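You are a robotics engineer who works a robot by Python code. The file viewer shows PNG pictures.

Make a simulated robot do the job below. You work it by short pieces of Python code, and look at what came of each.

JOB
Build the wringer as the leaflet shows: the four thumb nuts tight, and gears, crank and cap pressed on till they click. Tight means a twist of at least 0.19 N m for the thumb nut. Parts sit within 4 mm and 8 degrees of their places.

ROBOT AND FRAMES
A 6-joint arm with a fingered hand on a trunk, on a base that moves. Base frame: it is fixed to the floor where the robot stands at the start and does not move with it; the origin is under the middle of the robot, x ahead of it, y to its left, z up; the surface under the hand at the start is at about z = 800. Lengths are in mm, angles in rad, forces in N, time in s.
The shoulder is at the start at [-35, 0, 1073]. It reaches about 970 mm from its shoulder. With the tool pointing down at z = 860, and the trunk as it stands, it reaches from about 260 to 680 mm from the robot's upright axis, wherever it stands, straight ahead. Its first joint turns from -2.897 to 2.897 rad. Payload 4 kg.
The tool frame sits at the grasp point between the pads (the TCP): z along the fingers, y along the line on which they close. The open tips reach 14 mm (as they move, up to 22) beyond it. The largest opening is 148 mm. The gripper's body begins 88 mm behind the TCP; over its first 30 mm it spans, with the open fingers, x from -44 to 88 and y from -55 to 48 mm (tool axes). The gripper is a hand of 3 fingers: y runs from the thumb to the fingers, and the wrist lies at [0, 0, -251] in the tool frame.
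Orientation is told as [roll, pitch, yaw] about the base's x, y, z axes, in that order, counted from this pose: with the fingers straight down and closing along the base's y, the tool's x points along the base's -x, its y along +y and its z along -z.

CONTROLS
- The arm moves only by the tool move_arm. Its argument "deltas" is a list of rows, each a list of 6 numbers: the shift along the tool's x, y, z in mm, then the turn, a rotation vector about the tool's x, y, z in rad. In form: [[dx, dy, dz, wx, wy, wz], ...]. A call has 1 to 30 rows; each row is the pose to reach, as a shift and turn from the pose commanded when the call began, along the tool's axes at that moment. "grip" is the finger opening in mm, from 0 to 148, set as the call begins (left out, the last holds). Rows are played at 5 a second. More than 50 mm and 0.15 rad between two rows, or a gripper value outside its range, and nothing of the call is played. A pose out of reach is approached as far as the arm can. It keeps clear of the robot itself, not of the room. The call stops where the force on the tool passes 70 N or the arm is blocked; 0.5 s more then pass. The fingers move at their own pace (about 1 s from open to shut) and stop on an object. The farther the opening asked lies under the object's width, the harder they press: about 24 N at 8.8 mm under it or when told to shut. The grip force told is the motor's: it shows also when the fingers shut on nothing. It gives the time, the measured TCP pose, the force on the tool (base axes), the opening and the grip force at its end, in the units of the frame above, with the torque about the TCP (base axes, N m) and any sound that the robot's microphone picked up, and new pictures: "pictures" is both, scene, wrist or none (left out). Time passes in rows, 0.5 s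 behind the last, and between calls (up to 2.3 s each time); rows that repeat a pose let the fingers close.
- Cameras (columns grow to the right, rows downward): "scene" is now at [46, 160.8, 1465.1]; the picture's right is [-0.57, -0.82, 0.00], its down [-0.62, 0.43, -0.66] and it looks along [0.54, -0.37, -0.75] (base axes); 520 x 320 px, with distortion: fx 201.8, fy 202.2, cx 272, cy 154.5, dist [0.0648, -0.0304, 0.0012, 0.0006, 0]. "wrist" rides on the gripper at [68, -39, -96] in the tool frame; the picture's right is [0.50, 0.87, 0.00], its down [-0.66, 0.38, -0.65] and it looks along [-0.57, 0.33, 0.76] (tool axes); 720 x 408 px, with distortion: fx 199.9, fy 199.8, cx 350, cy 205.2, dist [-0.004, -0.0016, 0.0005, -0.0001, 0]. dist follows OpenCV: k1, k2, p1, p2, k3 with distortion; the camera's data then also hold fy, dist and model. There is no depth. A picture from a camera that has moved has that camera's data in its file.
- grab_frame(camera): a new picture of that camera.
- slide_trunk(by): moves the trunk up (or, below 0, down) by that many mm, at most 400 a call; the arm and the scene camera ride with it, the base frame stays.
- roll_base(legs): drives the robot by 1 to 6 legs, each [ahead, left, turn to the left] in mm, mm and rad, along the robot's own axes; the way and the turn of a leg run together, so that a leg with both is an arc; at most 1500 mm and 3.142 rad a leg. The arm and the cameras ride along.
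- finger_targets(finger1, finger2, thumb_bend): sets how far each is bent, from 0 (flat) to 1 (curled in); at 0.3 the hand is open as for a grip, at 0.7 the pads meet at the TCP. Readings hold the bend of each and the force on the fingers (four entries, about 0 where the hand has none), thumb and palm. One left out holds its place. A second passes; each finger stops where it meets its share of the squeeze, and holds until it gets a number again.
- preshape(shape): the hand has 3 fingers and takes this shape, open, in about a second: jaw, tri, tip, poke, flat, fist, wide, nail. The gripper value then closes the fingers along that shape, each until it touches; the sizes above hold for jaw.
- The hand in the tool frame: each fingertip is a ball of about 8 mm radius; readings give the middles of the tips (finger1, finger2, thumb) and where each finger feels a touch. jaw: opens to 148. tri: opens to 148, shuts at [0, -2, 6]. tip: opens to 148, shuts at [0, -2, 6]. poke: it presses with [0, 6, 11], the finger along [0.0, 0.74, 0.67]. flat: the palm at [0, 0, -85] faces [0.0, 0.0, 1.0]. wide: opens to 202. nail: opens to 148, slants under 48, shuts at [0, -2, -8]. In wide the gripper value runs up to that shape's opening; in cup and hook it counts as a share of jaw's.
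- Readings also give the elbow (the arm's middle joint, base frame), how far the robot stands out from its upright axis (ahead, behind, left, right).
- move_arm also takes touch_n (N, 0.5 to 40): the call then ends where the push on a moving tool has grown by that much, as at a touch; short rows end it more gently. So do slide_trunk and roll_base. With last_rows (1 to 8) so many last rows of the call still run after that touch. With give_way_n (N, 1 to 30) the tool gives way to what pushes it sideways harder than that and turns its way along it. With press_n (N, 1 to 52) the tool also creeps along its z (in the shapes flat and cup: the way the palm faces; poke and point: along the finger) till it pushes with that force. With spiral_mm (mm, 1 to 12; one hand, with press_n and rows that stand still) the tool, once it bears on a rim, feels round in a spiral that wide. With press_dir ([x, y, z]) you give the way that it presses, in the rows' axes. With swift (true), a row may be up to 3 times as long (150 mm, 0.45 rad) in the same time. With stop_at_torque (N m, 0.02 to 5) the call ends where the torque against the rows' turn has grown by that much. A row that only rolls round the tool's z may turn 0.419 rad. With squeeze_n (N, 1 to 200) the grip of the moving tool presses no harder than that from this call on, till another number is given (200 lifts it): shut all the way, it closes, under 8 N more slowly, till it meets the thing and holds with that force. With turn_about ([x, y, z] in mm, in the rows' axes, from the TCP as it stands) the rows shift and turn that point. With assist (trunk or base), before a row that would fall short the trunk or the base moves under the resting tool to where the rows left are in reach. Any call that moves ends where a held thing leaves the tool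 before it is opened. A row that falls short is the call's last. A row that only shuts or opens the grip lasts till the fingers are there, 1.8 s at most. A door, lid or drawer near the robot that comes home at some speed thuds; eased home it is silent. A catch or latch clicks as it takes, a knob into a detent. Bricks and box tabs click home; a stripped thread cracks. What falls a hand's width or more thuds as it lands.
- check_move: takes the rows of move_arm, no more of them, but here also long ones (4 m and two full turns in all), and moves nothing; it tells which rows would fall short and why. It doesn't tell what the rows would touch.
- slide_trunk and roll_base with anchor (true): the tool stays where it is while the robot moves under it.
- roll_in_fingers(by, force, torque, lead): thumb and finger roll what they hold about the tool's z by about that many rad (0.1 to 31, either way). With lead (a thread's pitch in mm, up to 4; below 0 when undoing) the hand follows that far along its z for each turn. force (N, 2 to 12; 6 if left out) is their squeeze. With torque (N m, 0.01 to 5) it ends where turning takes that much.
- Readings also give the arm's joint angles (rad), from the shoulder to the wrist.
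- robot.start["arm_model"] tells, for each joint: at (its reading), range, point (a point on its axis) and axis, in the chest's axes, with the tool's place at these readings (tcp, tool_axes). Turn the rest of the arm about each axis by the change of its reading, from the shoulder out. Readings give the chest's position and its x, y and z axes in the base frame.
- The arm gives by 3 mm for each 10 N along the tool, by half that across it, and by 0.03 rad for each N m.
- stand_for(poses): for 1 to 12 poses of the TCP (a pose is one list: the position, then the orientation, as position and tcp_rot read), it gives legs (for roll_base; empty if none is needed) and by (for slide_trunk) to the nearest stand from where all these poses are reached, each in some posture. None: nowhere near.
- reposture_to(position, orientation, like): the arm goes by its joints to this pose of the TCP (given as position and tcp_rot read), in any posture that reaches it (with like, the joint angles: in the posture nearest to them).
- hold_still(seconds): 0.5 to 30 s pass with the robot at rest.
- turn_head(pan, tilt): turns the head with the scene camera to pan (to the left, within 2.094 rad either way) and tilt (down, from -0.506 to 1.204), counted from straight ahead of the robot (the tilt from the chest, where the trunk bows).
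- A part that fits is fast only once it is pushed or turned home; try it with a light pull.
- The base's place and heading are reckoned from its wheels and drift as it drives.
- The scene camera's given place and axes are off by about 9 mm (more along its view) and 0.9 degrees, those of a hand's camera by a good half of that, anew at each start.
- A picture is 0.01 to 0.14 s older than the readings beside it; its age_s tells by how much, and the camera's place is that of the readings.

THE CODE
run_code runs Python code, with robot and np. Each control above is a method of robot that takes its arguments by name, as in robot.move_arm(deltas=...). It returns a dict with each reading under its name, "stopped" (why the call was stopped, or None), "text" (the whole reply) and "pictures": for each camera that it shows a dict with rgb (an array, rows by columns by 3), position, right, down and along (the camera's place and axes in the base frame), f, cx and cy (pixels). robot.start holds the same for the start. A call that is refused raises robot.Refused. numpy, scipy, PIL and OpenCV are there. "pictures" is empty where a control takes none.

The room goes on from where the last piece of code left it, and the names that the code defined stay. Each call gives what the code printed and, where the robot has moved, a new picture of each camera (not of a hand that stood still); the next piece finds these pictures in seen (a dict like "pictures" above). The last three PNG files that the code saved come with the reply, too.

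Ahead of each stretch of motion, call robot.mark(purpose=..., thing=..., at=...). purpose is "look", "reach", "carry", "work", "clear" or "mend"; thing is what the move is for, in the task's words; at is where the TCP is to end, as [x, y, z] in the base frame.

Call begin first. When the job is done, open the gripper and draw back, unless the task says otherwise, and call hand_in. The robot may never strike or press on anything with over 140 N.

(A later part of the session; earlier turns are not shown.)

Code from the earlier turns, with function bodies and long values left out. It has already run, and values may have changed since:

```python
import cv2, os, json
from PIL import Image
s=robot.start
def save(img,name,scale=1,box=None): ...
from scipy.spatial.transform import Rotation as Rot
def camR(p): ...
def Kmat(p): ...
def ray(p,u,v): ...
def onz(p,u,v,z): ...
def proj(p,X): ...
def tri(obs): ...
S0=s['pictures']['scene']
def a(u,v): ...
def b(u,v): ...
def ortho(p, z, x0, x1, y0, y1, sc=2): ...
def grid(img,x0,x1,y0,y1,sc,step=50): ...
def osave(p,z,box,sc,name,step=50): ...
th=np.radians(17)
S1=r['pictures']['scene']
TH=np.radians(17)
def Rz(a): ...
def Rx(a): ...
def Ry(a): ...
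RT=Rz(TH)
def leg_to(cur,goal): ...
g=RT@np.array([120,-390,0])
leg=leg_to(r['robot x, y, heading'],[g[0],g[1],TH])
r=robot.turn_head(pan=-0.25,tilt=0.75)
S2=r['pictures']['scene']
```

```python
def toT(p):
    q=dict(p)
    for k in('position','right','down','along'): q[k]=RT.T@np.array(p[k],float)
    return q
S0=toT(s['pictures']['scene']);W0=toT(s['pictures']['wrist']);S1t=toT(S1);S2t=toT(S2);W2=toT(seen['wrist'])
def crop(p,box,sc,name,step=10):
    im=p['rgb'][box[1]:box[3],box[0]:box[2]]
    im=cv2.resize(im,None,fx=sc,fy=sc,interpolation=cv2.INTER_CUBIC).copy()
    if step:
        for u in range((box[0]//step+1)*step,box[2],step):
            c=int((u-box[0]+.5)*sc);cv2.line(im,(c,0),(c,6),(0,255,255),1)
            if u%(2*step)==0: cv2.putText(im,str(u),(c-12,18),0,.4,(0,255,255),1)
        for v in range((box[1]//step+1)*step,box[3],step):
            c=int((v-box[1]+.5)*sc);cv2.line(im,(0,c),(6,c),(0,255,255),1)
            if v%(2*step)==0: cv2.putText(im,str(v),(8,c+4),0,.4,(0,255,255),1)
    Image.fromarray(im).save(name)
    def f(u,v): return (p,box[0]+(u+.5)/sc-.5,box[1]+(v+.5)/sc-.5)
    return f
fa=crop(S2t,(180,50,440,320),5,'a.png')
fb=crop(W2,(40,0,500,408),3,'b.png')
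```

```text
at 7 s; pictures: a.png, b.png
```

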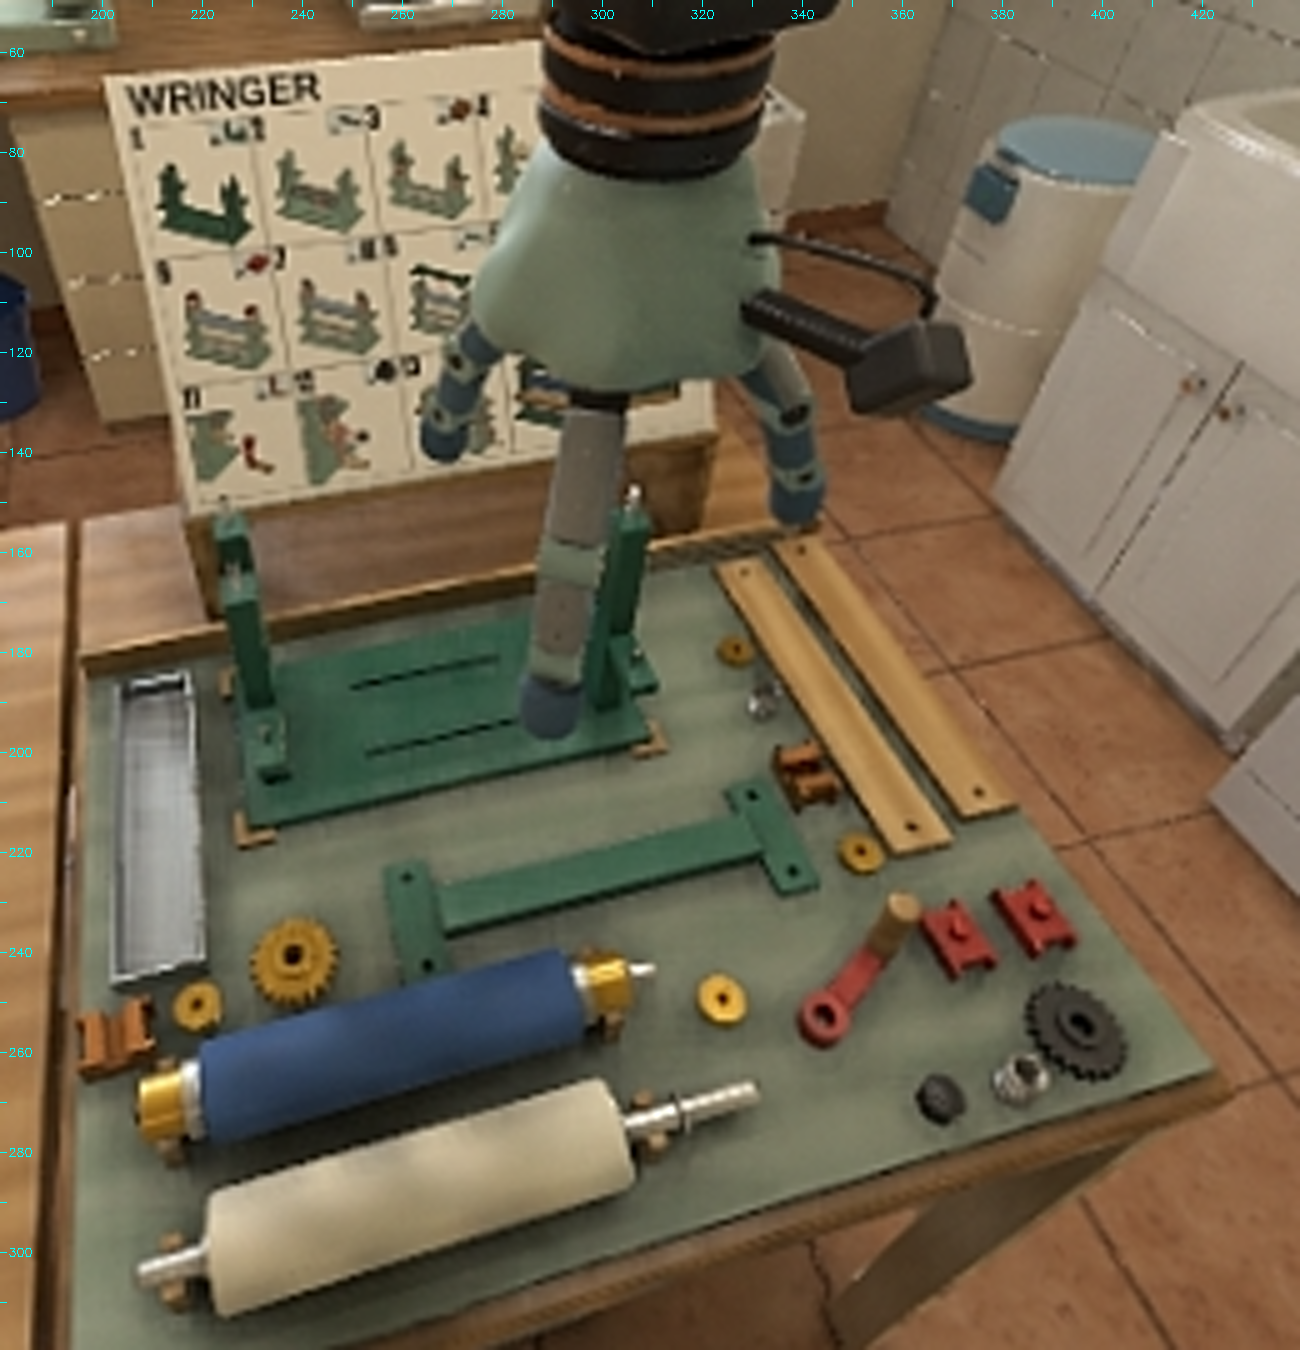

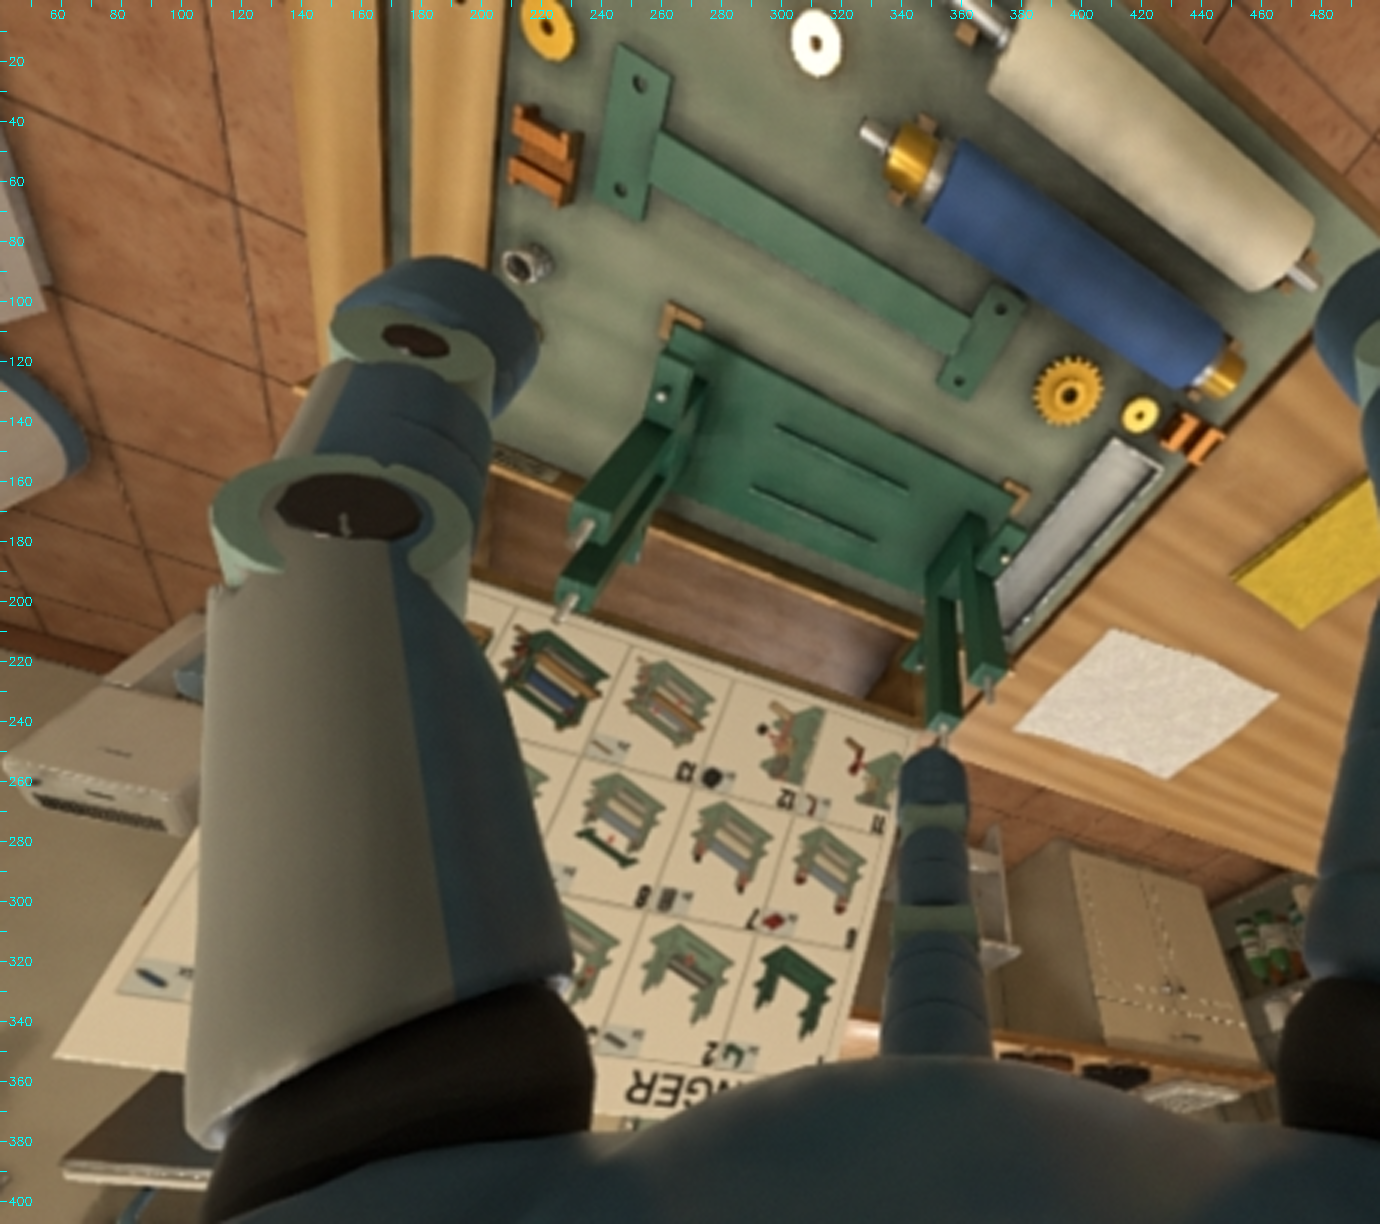

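```python
def a0(u,v): return (S0,100+(u+.5)/5-.5,(v+.5)/5-.5)
def b0(u,v): return (W0,(u+.5)/3.5-.5,(v+.5)/3.5-.5)
for n,obs in [('leaf TL',[fa(104,77),a0(105,150),b0(880,1330)]),('leaf TR',[fb(53,1057),b0(150,1302)]),('leaf BL',[fa(188,517),fb(925,722),b0(968,885)]),('n8',[fa(390,247),fb(641,897)]),('n12',[fa(304,383),fb(787,799),b0(810,985)]),
 ('studFL',[fa(235,568),fb(991,699),b0(872,855)]),('studBL',[fa(223,500),fb(941,745),b0(880,912)]),('studFR',[fa(633,487),fb(575,545)]),
 ('gearY',[fa(293,955),fb(1070,395),b0(970,485)]),('nut1',[fa(197,1003),fb(1140,414),b0(1058,484)]),('nut2',[fa(722,998),fb(816,43),b0(505,240)]),('nut3',[fa(862,850),fb(547,28),b0(305,316)]),
 ('beam hole',[fa(406,877),fb(959,381),b0(856,505)]),('beam hole2',[fa(793,871),fb(640,83),b0(403,332)])]:
    print(n,*tri(obs))
osave(S2t,803,(250,850,-750,0),1.7,'a.png')
osave(W2,803,(250,850,-750,0),1.7,'b.png')
```

```text
leaf TL [ 963.99  -144.297 1207.382] [array([1.9, 1.5]), array([-0.5,  3.6]), array([-2.6,  7.5])]
leaf TR [ 935.748 -563.704 1203.091] [array([-0.2,  0.3]), array([ 0.1, -0.2])]
leaf BL [ 772.449 -143.375  946.632] [array([2.3, 3.7]), array([-0.6,  5.2]), array([1. , 0.7])]
n8 [ 901.885 -320.833 1084.907] [array([-0.6,  2. ]), array([-2.9,  3.1])]
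n12 [ 827.074 -241.888 1018.103] [array([1.1, 2.8]), array([-1.2,  3. ]), array([0.8, 1.5])]
studFL [ 629.692 -173.977 1032.423] [array([1.5, 2.8]), array([-0.6,  3.5]), array([0.6, 1.3])]
studBL [ 692.529 -174.282 1030.188] [array([2.2, 3.2]), array([-0.5,  4.3]), array([1.3, 1.4])]
studFR [ 598.325 -411.929 1073.509] [array([1.3, 2.2]), array([-0.2,  6. ])]
gearY [ 489.117 -171.249  829.548] [array([2.5, 1.2]), array([1. , 2.4]), array([1.1, 1. ])]
nut1 [ 474.716 -112.962  829.577] [array([3.3, 1.2]), array([1.1, 2.9]), array([1.5, 0.8])]
nut2 [ 401.307 -417.961  831.822] [array([ 0.6, -0. ]), array([0.7, 1.5]), array([-0. , -0.3])]
nut3 [ 467.658 -550.102  831.24 ] [array([-0.4,  0.4]), array([-0.7,  0.6]), array([-0.9, -0.3])]
beam hole [ 523.389 -250.226  825.499] [array([1.9, 1.3]), array([0.8, 2.3]), array([0.6, 0.9])]
beam hole2 [ 466.469 -500.493  828.049] [array([0.1, 0.3]), array([0.2, 1.1]), array([-0.5, -0.2])]
at 7 s; pictures: a.png, b.png
```

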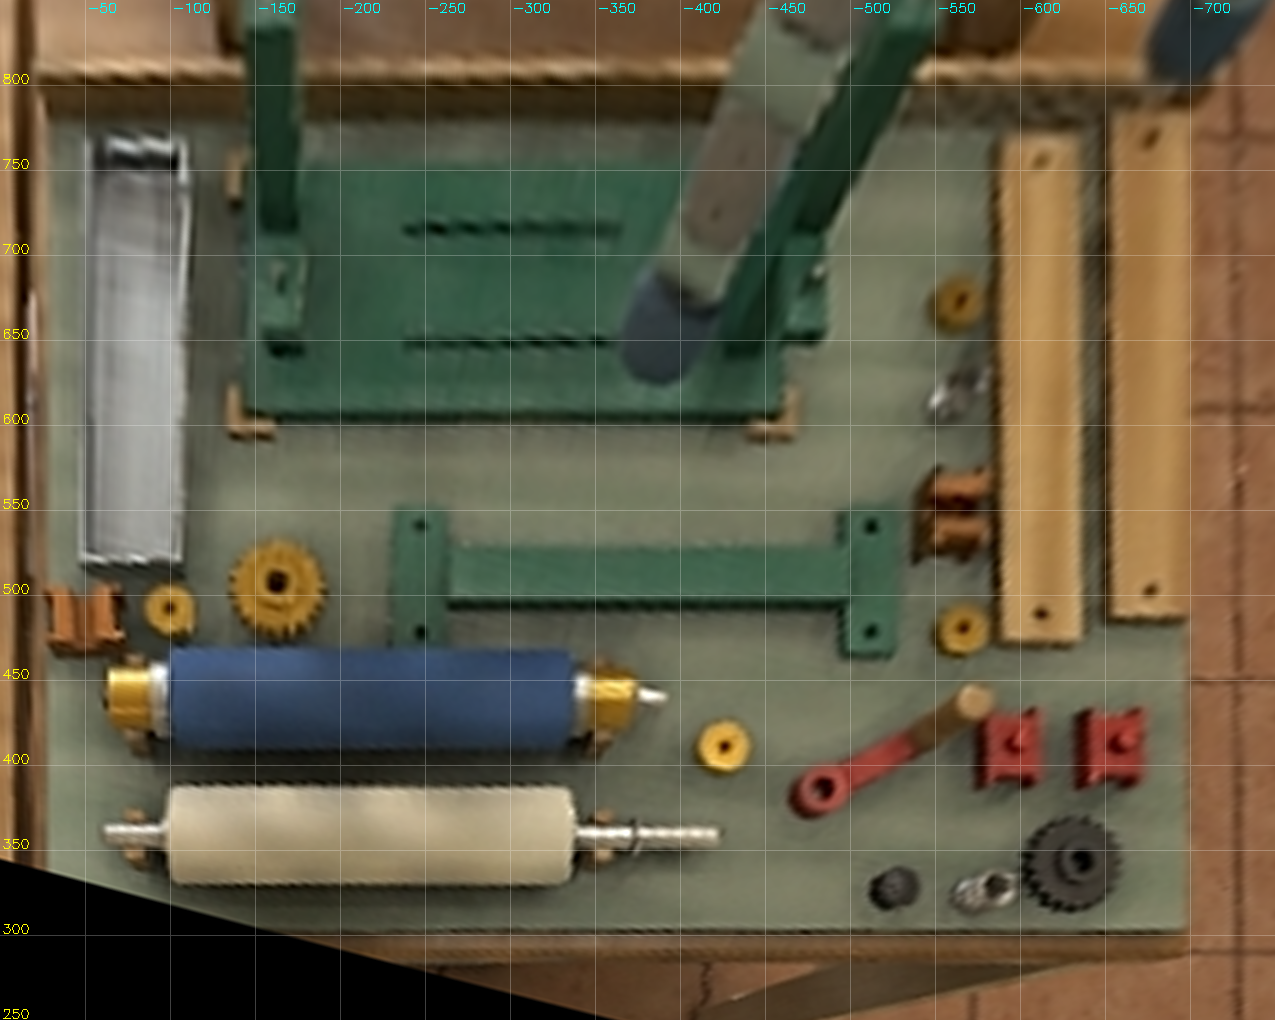

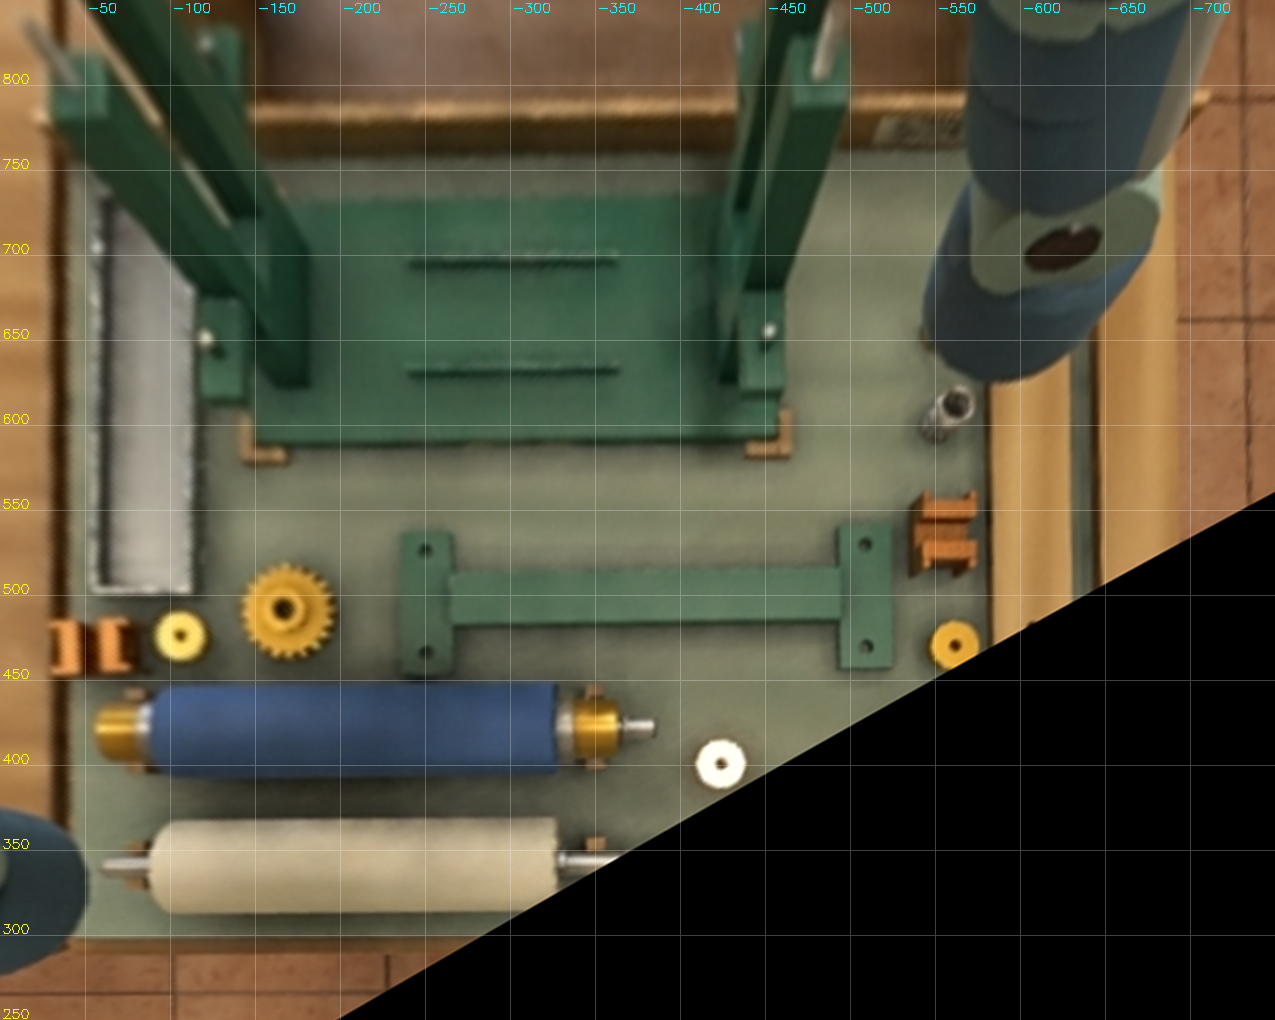

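```python
from scipy.optimize import least_squares
from scipy.spatial.transform import Slerp
R0=np.diag([-1.,1,-1])
AM=robot.start['arm_model']
Q0=np.array(AM['at']);QR=np.array(AM['range']);PT=np.array(AM['point']);AX=np.array(AM['axis'])
AX=np.array([x/np.linalg.norm(x) if np.linalg.norm(x)>0 else x for x in AX])
last=r
def orth(M):
    U,_,V=np.linalg.svd(M);return U@V
TA=orth(np.array(AM['tool_axes']).T)
def chest(r=None):
    r=r or last
    return RT.T@np.array(r['chest position']),RT.T@orth(np.array(r['chest axes']).T)
def fk(q,ch=None,full=False):
    cp,cR=ch or chest()
    R=np.eye(3);t=np.zeros(3);pts=[]
    for i in range(7):
        pts.append(cp+cR@(R@PT[i]+t))
        if i==2: continue
        Ri=Rot.from_rotvec(AX[i]*(q[i]-Q0[i])).as_matrix()
        t=t+R@(PT[i]-Ri@PT[i]);R=R@Ri
    p=cp+cR@(R@np.array(AM['tcp'])+t);Rr=cR@R@TA
    return (p,Rr,pts) if full else (p,Rr)
IDX=[0,1,3,4,5,6]
def ik(p,R,q0=None,ch=None):
    q0=np.array(last['joint angles'] if q0 is None else q0,float);ch=ch or chest()
    def f(x):
        q=np.zeros(7);q[IDX]=x;pp,RR=fk(q,ch)
        return np.r_[pp-p,300*Rot.from_matrix(RR@R.T).as_rotvec()]
    x0=np.clip(q0[IDX],QR[IDX,0]+1e-3,QR[IDX,1]-1e-3)
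    o=least_squares(f,x0,bounds=(QR[IDX,0],QR[IDX,1]))
    q=np.zeros(7);q[IDX]=o.x;return q,np.linalg.norm(o.fun)
def pose(r=None):
    r=r or last
    return RT.T@np.array(r['position'],float),RT.T@Rot.from_euler('xyz',r['tcp_rot']).as_matrix()@R0
def down(yaw,pitch=0,roll=0):  # degrees, table frame
    return Rz(np.radians(yaw))@Ry(np.radians(pitch))@Rx(np.radians(roll))@R0
def rpy(R): return Rot.from_matrix(RT@R@R0).as_euler('xyz')
def base(p): return [float(x) for x in RT@np.array(p,float)]
print(pose(),fk(last['joint angles']))
CP=np.array([68,-39,-96.]);CR=orth(pose()[1].T@camR(W2));print(pose()[1].T@(W2['position']-pose()[0]),CR)
def wcam(p,R):
    q={k:W2[k] for k in('f','fy','cx','cy','dist')};M=R@CR
    q.update(position=p+R@CP,right=M[:,0],down=M[:,1],along=M[:,2]);return q
LO=np.array([964,-144,1207.]);LX=np.array([0,-1,0.]);LY=np.array([-.594,0,-.805]);LN=np.array([-.805,0,.594])
def Rzx(z,x):
    z=np.array(z,float);z/=np.linalg.norm(z);x=np.array(x,float);x=x-z*(x@z);x/=np.linalg.norm(x);return np.array([x,np.cross(z,x),z]).T
for yaw in(-150,-90,-30,30,90,150):
    print(yaw,ik(np.array([600,-350,1100.]),down(yaw)))
```

```text
(array([ 462.837, -313.938, 1188.9  ]), array([[-1.   ,  0.007,  0.001],
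       [ 0.007,  1.   , -0.001],
       [-0.001, -0.001, -1.   ]])) (array([ 461.411, -313.915, 1189.047]), array([[-1.   ,  0.005, -0.001],
       [ 0.005,  1.   , -0.   ],
       [ 0.001, -0.   , -1.   ]]))
[ 71.175 -40.294 -95.631] [[ 0.501 -0.657 -0.563]
 [ 0.865  0.377  0.33 ]
 [-0.004 -0.653  0.757]]
-150 (array([-0.075,  0.199,  0.   ,  1.481, -0.013,  1.293,  1.12 ]), np.float64(8.986157126838787e-12))
-90 (array([-0.075,  0.199,  0.   ,  1.481, -0.013,  1.293,  0.073]), np.float64(6.496553047313897e-13))
-30 (array([-0.075,  0.199,  0.   ,  1.481, -0.013,  1.293, -0.974]), np.float64(2.335847280153181e-13))
30 (array([-0.076,  0.199,  0.   ,  1.481, -0.013,  1.293, -2.021]), np.float64(1.3873786158201756e-13))
90 (array([-0.103,  0.197,  0.   ,  1.485, -0.045,  1.29 , -3.002]), np.float64(13.511125526031027))
150 (array([-0.434,  0.011,  0.   ,  2.053, -0.743,  0.778, -3.002]), np.float64(194.49884473401914))
at 7 s; pictures: none, as the robot has not moved
```

```python
from scipy.interpolate import PchipInterpolator
cmd=pose()
LOG=[]
def rows_for(wps,start=None,step=40,rstep=0.13,blend=25,ease=True):
    # wps: list of (p,R); polyline with rounded corners, orientation by slerp along it
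    start=start or cmd
    P=[np.array(start[0],float)]+[np.array(w[0],float) for w in wps];Rs=[start[1]]+[w[1] for w in wps]
    cost=[max(np.linalg.norm(P[i+1]-P[i])/step,Rot.from_matrix(Rs[i].T@Rs[i+1]).magnitude()/rstep,1e-3) for i in range(len(wps))]
    T=np.r_[0,np.cumsum(cost)];sl=Slerp(T,Rot.from_matrix(np.array(Rs)));P=np.array(P)
    def lin(t): return np.array([np.interp(t,T,P[:,k]) for k in range(3)])
    def at(t):
        for i in range(1,len(P)-1):
            l0=np.linalg.norm(P[i]-P[i-1]);l1=np.linalg.norm(P[i+1]-P[i])
            if min(l0,l1)<1e-6: continue
            b_=min(blend,.5*l0,.5*l1);t0=T[i]-cost[i-1]*b_/l0;t1=T[i]+cost[i]*b_/l1
            if t0<t<t1:
                s_=.5*(t-t0)/(T[i]-t0) if t<T[i] else .5+.5*(t-T[i])/(t1-T[i])
                return (1-s_)**2*lin(t0)+2*s_*(1-s_)*P[i]+s_**2*lin(t1)
        return lin(t)
    n=int(np.ceil(T[-1]-1e-6));n=max(n,1)
    if ease and n>=3:
        w=np.r_[.5,np.ones(n-1),.5];ts=np.cumsum(w)/w.sum()*T[-1]
    else: ts=np.linspace(0,T[-1],n+1)[1:]
    return [(at(t),sl(min(t,T[-1])).as_matrix()) for t in ts]
def deltas(ps,start=None):
    p0,Rr=start or cmd
    return [[float(x) for x in np.r_[Rr.T@(p-p0),Rot.from_matrix(Rr.T@R).as_rotvec()]] for p,R in ps]
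def chk(ps,q=None,verbose=True):
    q=np.array(last['joint angles']) if q is None else q;worst=0;qs=[]
    for p,R in ps:
        q,e=ik(p,R,q);worst=max(worst,e);qs.append(q)
    qs=np.array(qs);mg=np.minimum(qs-QR[:,0],QR[:,1]-qs)[:,IDX].min(0)
    if verbose: print('rows',len(ps),'ik err %.1f'%worst,'margins',mg.round(2),'qend',q.round(2))
    return worst,q
def show(r):
    p,R=pose(r);F=RT.T@np.array(r['contact_force']);M=RT.T@np.array(r['moment'])
    e=Rot.from_matrix(R@R0).as_euler('xyz',degrees=True)
    print('t=%.1f'%r['time'],'p',p.round(1),'rpy',e.round(1),'F',F.round(1),'M',M.round(2),'open',r['opening'],'gf',r['grip_force'],'stop:',r['stopped'])
    known=('time','position','tcp_rot','contact_force','moment','opening','grip_force','shape','bend','finger forces','fingertips','joint angles','elbow','trunk travel','robot x','stands out','chest','head pan')
    for l in r['text'].split('\n'):
        if not l.startswith(known): print('   ',l)
def play(ps,**kw):
    global cmd,last
    for i in range(0,len(ps),30):
        part=ps[i:i+30]
        r=robot.move_arm(deltas=deltas(part),**kw);last=r;LOG.append(r)
        if r['stopped'] or 'press_n' in kw or 'give_way_n' in kw: cmd=pose(r)
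        else: cmd=part[-1]
        if r['stopped']: break
    show(r);return r
def go(wps,step=40,rstep=0.13,blend=25,ease=True,force=False,**kw):
    ps=rows_for(wps,None,step,rstep,blend,ease);e,_=chk(ps)
    if e>2 and not force: raise RuntimeError('unreachable')
    return play(ps,**kw)
def mark(pu,th,p): robot.mark(purpose=pu,thing=th,at=base(p))
def snap(c='wrist'): return toT(robot.grab_frame(camera=c)['pictures'][c])
def planeimg(p,O,EX,EY,w,h,sc):
    X,Y=np.meshgrid(np.arange(0,w,1/sc),np.arange(0,h,1/sc))
    P=np.array(O)+X.reshape(-1,1)*np.array(EX)+Y.reshape(-1,1)*np.array(EY)
    Xc=(P-np.array(p['position']))@camR(p)
    x=Xc[:,0]/Xc[:,2];y=Xc[:,1]/Xc[:,2];k1,k2,p1,p2,k3=p['dist'];r2=x*x+y*y
    f=1+k1*r2+k2*r2**2+k3*r2**3
    xd=x*f+2*p1*x*y+p2*(r2+2*x*x);yd=y*f+p1*(r2+2*y*y)+2*p2*x*y
    u=(xd*p['f']+p['cx']);v=(yd*p['fy']+p['cy'])
    bad=(Xc[:,2]<=0)|(r2>(3.0 if p['rgb'].shape[1]==520 else 6));u[bad]=-10
    return cv2.remap(p['rgb'],u.reshape(X.shape).astype(np.float32),v.reshape(X.shape).astype(np.float32),cv2.INTER_CUBIC)
RL=down(0,-53.6)@Rz(np.radians(30))
print(RL, RL@CP)
def leafpose(lx,ly,d): return (LO+lx*LX+ly*LY+d*LN-RL@CP,RL)
L1=leafpose(310,262,180);print(L1[0],L1[0]+RL@CP)
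mark('look','leaflet',L1[0])
r=go([L1]);L1c=snap()
Image.fromarray(planeimg(L1c,LO-20*LX-20*LY,LX,LY,470,370,3)).save('a.png')
```

```text
[[-0.514  0.297  0.805]
 [ 0.5    0.866  0.   ]
 [-0.697  0.402 -0.593]] [-123.788    0.225   -6.127]
[ 787.26  -454.225 1109.137] [ 663.472 -454.    1103.01 ]
rows 11 ik err 0.0 margins [2.67 1.29 0.81 1.94 0.63 0.97] qend [ 0.15  0.25  0.    1.69  0.92  0.17 -2.04]
t=9.3 p [ 785.6 -454.2 1107.6] rpy [ 33.9 -44.  -44.2] F [-0.   0.6  0.9] M [-0.03 -0.01 -0.01] open 147.8 gf 0.1 stop: None
    joints allow a turn about the tool's z of: [5.061, -1.047]
at 9 s; pictures: scene, wrist, a.png
```

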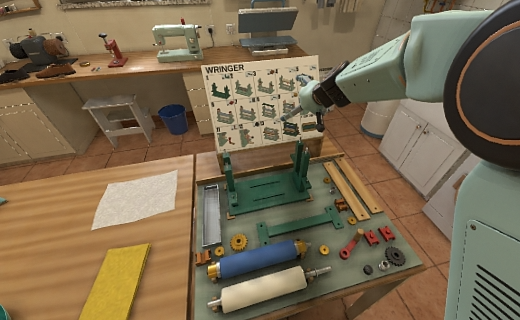

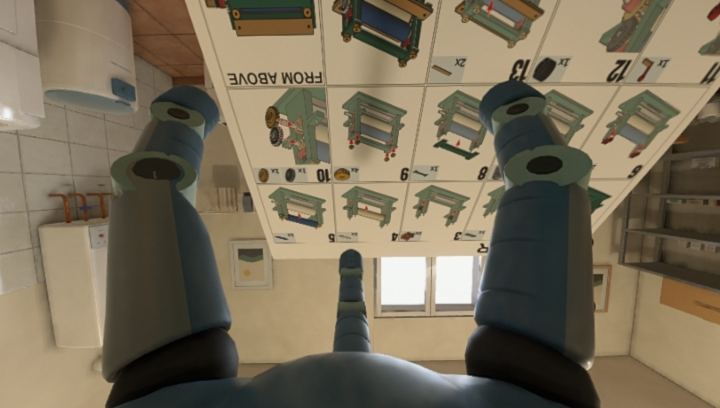

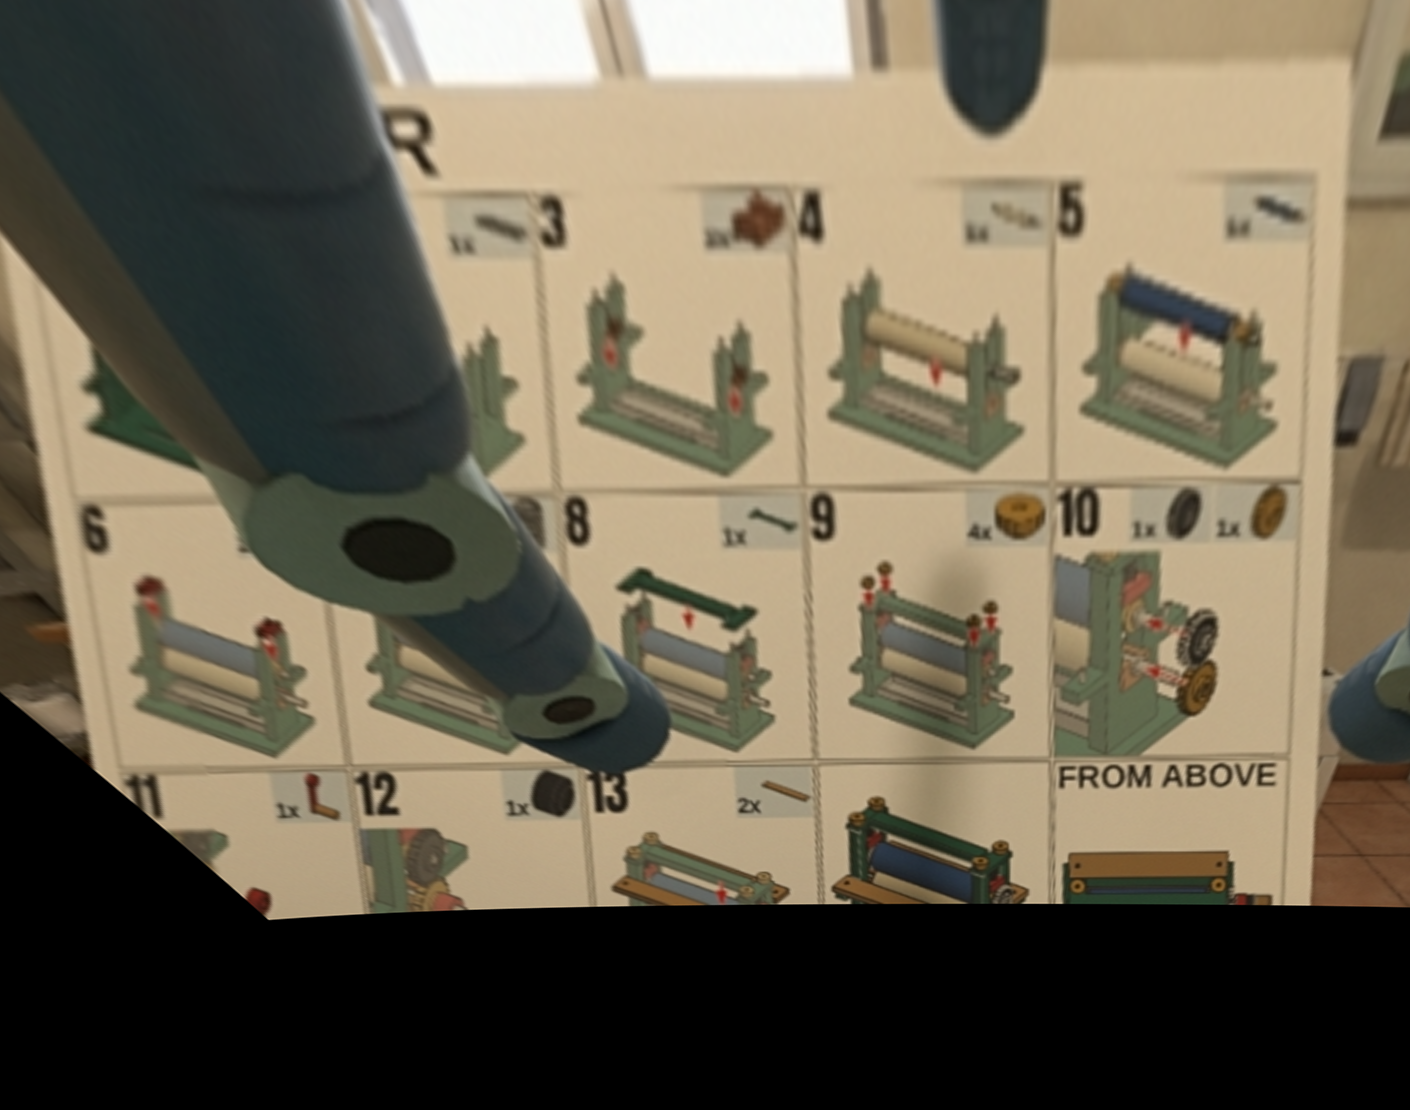

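```python
def snapn(c='wrist',n=6):
    ps=[snap(c) for i in range(n)];p=ps[-1];p['rgb']=np.clip(np.mean([x['rgb'].astype(float) for x in ps],0)+.5,0,255).astype(np.uint8);return p
L1c=snapn();S3=snapn('scene')
def sharp(im,s=4,a=0.8): return np.clip(im.astype(float)*(1+a)-a*cv2.GaussianBlur(im.astype(float),(0,0),s),0,255).astype(np.uint8)
Image.fromarray(sharp(planeimg(L1c,LO+245*LX+135*LY,LX,LY,175,150,8),5)).save('a.png')
Image.fromarray(sharp(planeimg(L1c,LO+150*LX+35*LY,LX,LY,280,115,5),5)).save('b.png')
fs=crop(S3,(185,135,435,320),5.5,'c.png')
```

```text
at 9 s; pictures: a.png, b.png, c.png
```

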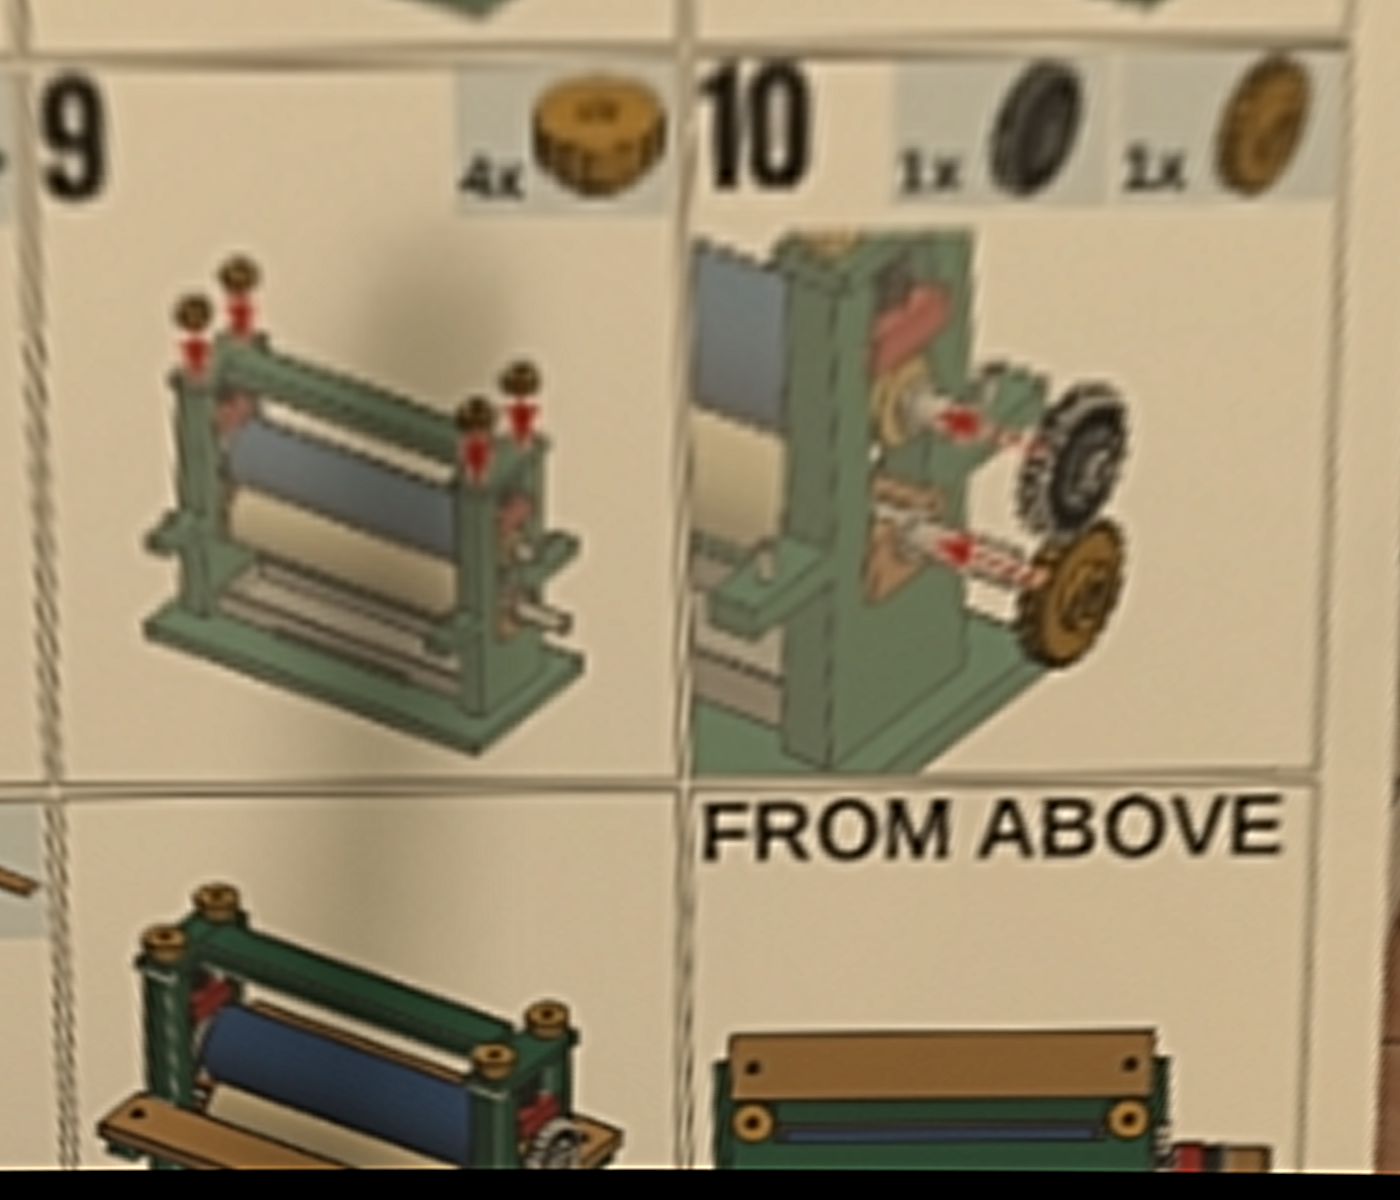

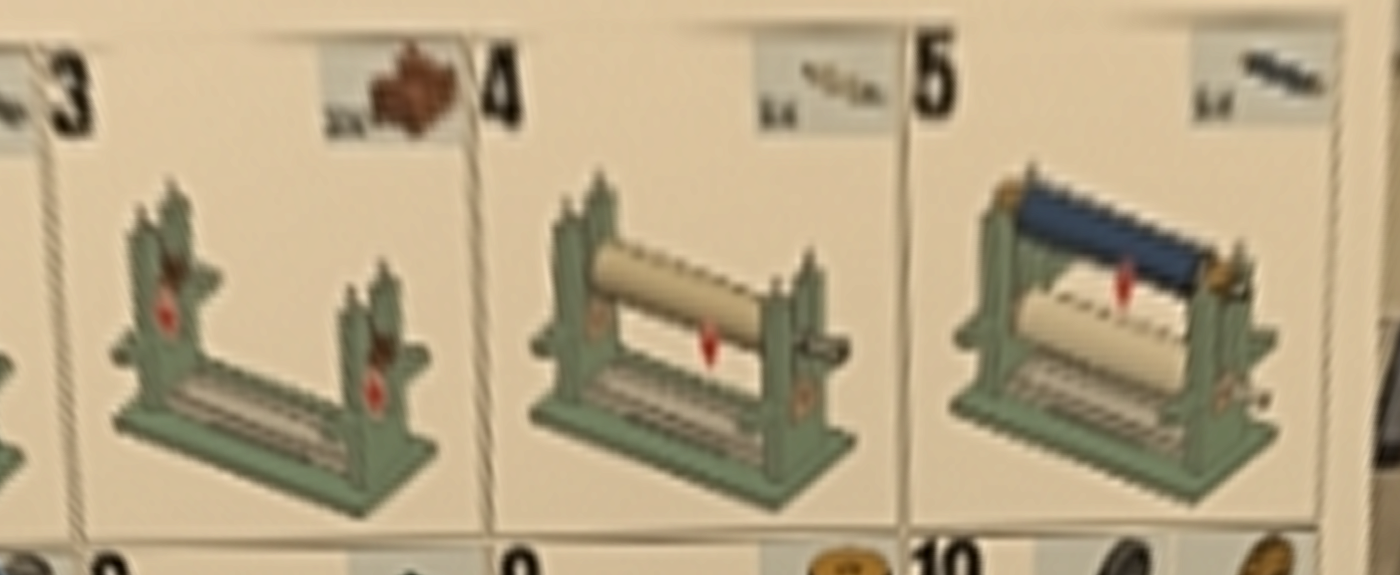

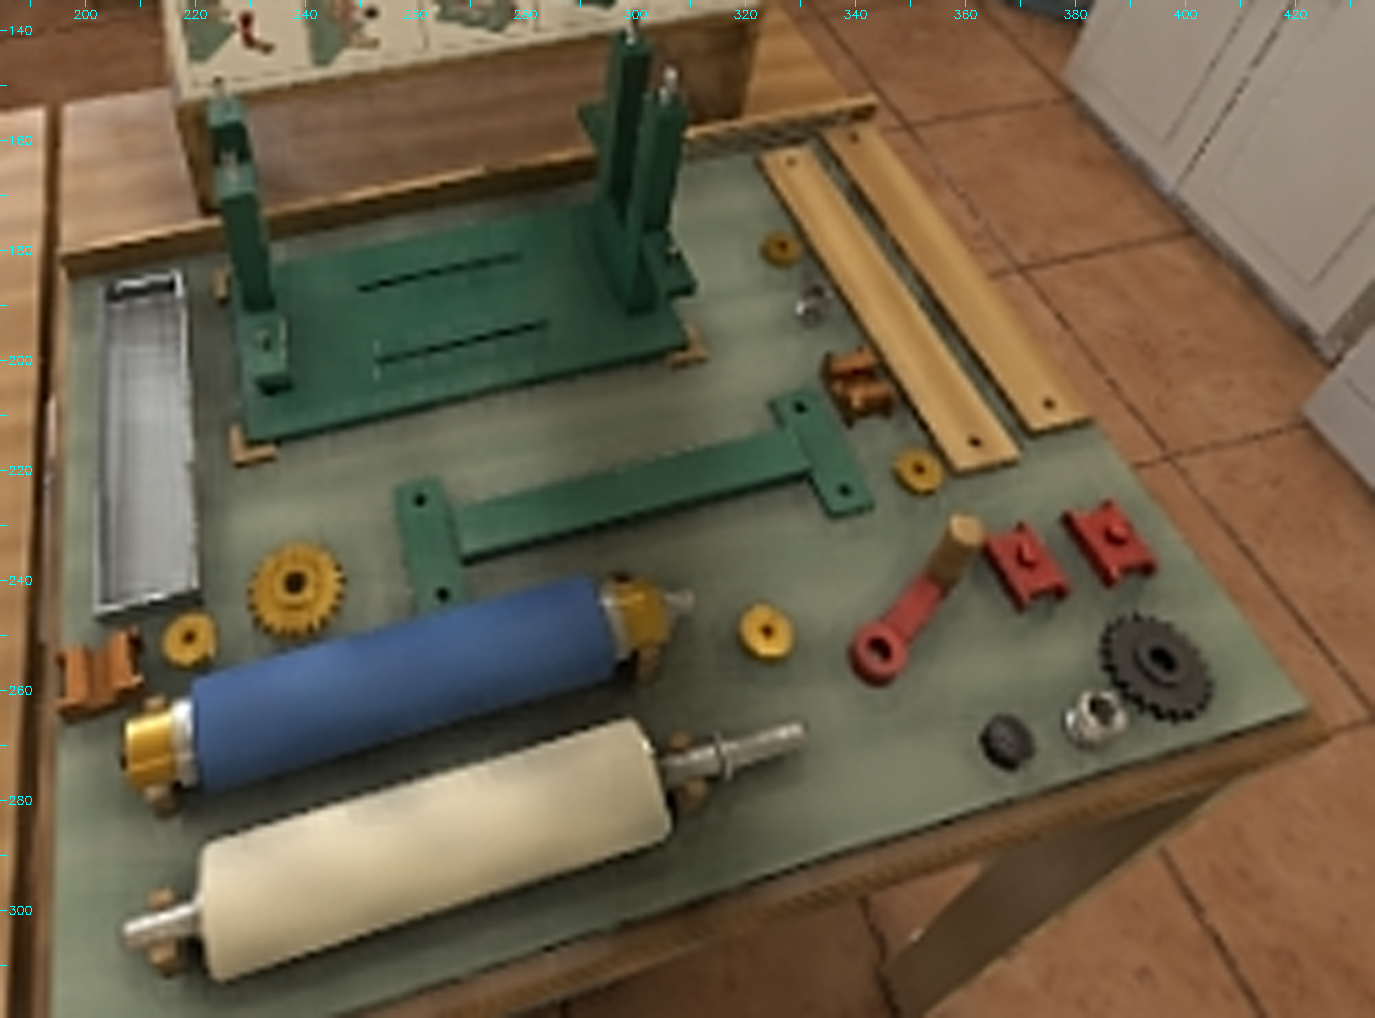

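```python
mask=np.zeros((408,720),np.uint8)
cv2.fillPoly(mask,[np.array([(150,100),(170,85),(205,85),(220,110),(203,140),(197,200),(215,235),(238,345),(238,378),(338,352),(338,255),(350,248),(364,255),(372,352),(465,378),(465,340),(490,200),(502,165),(478,110),(485,88),(520,80),(548,100),(592,160),(597,365),(618,408),(95,408),(108,190),(112,160),(148,125)])],255)
TIPS=np.array([[71,41,6],[-71,41,6],[0,-82,6.]])
def cover(p,R):
    c=wcam(p,R);out=[]
    for row in range(3):
        o=[]
        for col in range(5):
            g=np.array([LO+(20+82*col+82*i)*LX+(45+93*row+93*j)*LY for i in np.linspace(.1,.9,5) for j in np.linspace(.1,.9,5)])
            uv=proj(c,g);ok=(uv[:,0]>0)&(uv[:,0]<719)&(uv[:,1]>0)&(uv[:,1]<407)
            ok[ok]=mask[uv[ok,1].astype(int),uv[ok,0].astype(int)]==0
            m=g[12];J=np.array([proj(c,m+LX)[0]-uv[12],proj(c,m+LY)[0]-uv[12]])
            o.append('%3d%%/%.2f'%(100*ok.mean(),np.linalg.svd(J)[1].min()))
        out.append(' '.join(o))
    t=p+TIPS@R.T
    print('\n'.join(out),'\n tcp',p.round(),'tips dist',((t-LO)@LN).round(),'tipz',t[:,2].round(),'cam',c['position'].round())
def leafpose2(lx,ly,d,pitch,yaw=0):
    R=down(yaw,-pitch)@Rz(np.radians(30));return (LO+lx*LX+ly*LY+d*LN-R@CP,R)
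for c in [(290,235,205,28),(130,235,205,28),(200,235,215,25),(130,220,205,22)]:
    print(c);cover(*leafpose2(*c))
```

```text
(290, 235, 205, 28)
  0%/0.67  60%/0.70 100%/0.73  68%/0.74 100%/0.72
  8%/0.79  60%/0.84 100%/0.89 100%/0.92 100%/0.88
 80%/0.93  60%/1.00 100%/1.05 100%/1.07  92%/1.03 
 tcp [ 774. -434. 1092.] tips dist [97. 44. 97.] tipz [1067. 1125. 1067.] cam [ 659. -434. 1140.]
(130, 235, 205, 28)
100%/0.73  56%/0.74 100%/0.72  20%/0.70   8%/0.66
100%/0.89 100%/0.92 100%/0.88  20%/0.83  56%/0.78
100%/1.05 100%/1.07  96%/1.04  52%/0.98 100%/0.92 
 tcp [ 774. -274. 1092.] tips dist [97. 44. 97.] tipz [1067. 1125. 1067.] cam [ 659. -274. 1140.]
(200, 235, 215, 25)
 60%/0.72  96%/0.74  60%/0.74 100%/0.73   0%/0.71
 68%/0.83 100%/0.87 100%/0.88 100%/0.85  12%/0.81
 64%/0.94 100%/0.98 100%/0.99  92%/0.96  40%/0.92 
 tcp [ 763. -344. 1092.] tips dist [108.  49. 108.] tipz [1069. 1121. 1069.] cam [ 651. -344. 1146.]
(130, 220, 205, 22)
100%/0.82  64%/0.82 100%/0.81   0%/0.79  28%/0.76
100%/0.93 100%/0.95 100%/0.92  16%/0.89  60%/0.85
100%/1.02 100%/1.03  96%/1.02  40%/0.98  96%/0.94 
 tcp [ 777. -274. 1092.] tips dist [99. 34. 99.] tipz [1071. 1117. 1071.] cam [ 668. -274. 1152.]
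at 9 s; pictures: none, as the robot has not moved
```

```python
La=leafpose2(285,235,208,28);Lb=leafpose2(150,232,208,27)
mark('look','leaflet',Lb[0])
go([La]);L2c=snapn()
go([Lb]);L3c=snapn();S4=snapn('scene')
Image.fromarray(sharp(planeimg(L2c,LO+165*LX+225*LY,LX,LY,260,115,5.5),5)).save('a.png')
Image.fromarray(sharp(planeimg(L3c,LO+5*LX+30*LY,LX,LY,260,310,4.5),4)).save('b.png')
```

```text
rows 5 ik err 0.0 margins [2.72 1.69 0.91 2.27 1.21 1.3 ] qend [ 0.09  0.37  0.    1.31  0.08  0.8  -1.17]
t=10.7 p [ 770.2 -428.2 1092.7] rpy [ 15.  -24.2 -33.2] F [-0.4 -0.8 -0.5] M [-0.01  0.01 -0.01] open 147.8 gf 0.1 stop: None
    joints allow a turn about the tool's z of: [4.189, -1.745]
rows 5 ik err 0.0 margins [2.69 1.66 1.23 2.73 1.16 1.87] qend [-0.17  0.4   0.    1.26 -0.13  0.85 -0.82]
t=12.1 p [ 773.2 -293.3 1093.7] rpy [ 14.6 -23.3 -33.3] F [0.3 0.5 0.2] M [ 0.01 -0.   -0.01] open 147.8 gf 0.1 stop: None
    joints allow a turn about the tool's z of: [3.84, -2.094]
at 12 s; pictures: scene, wrist, a.png, b.png
```

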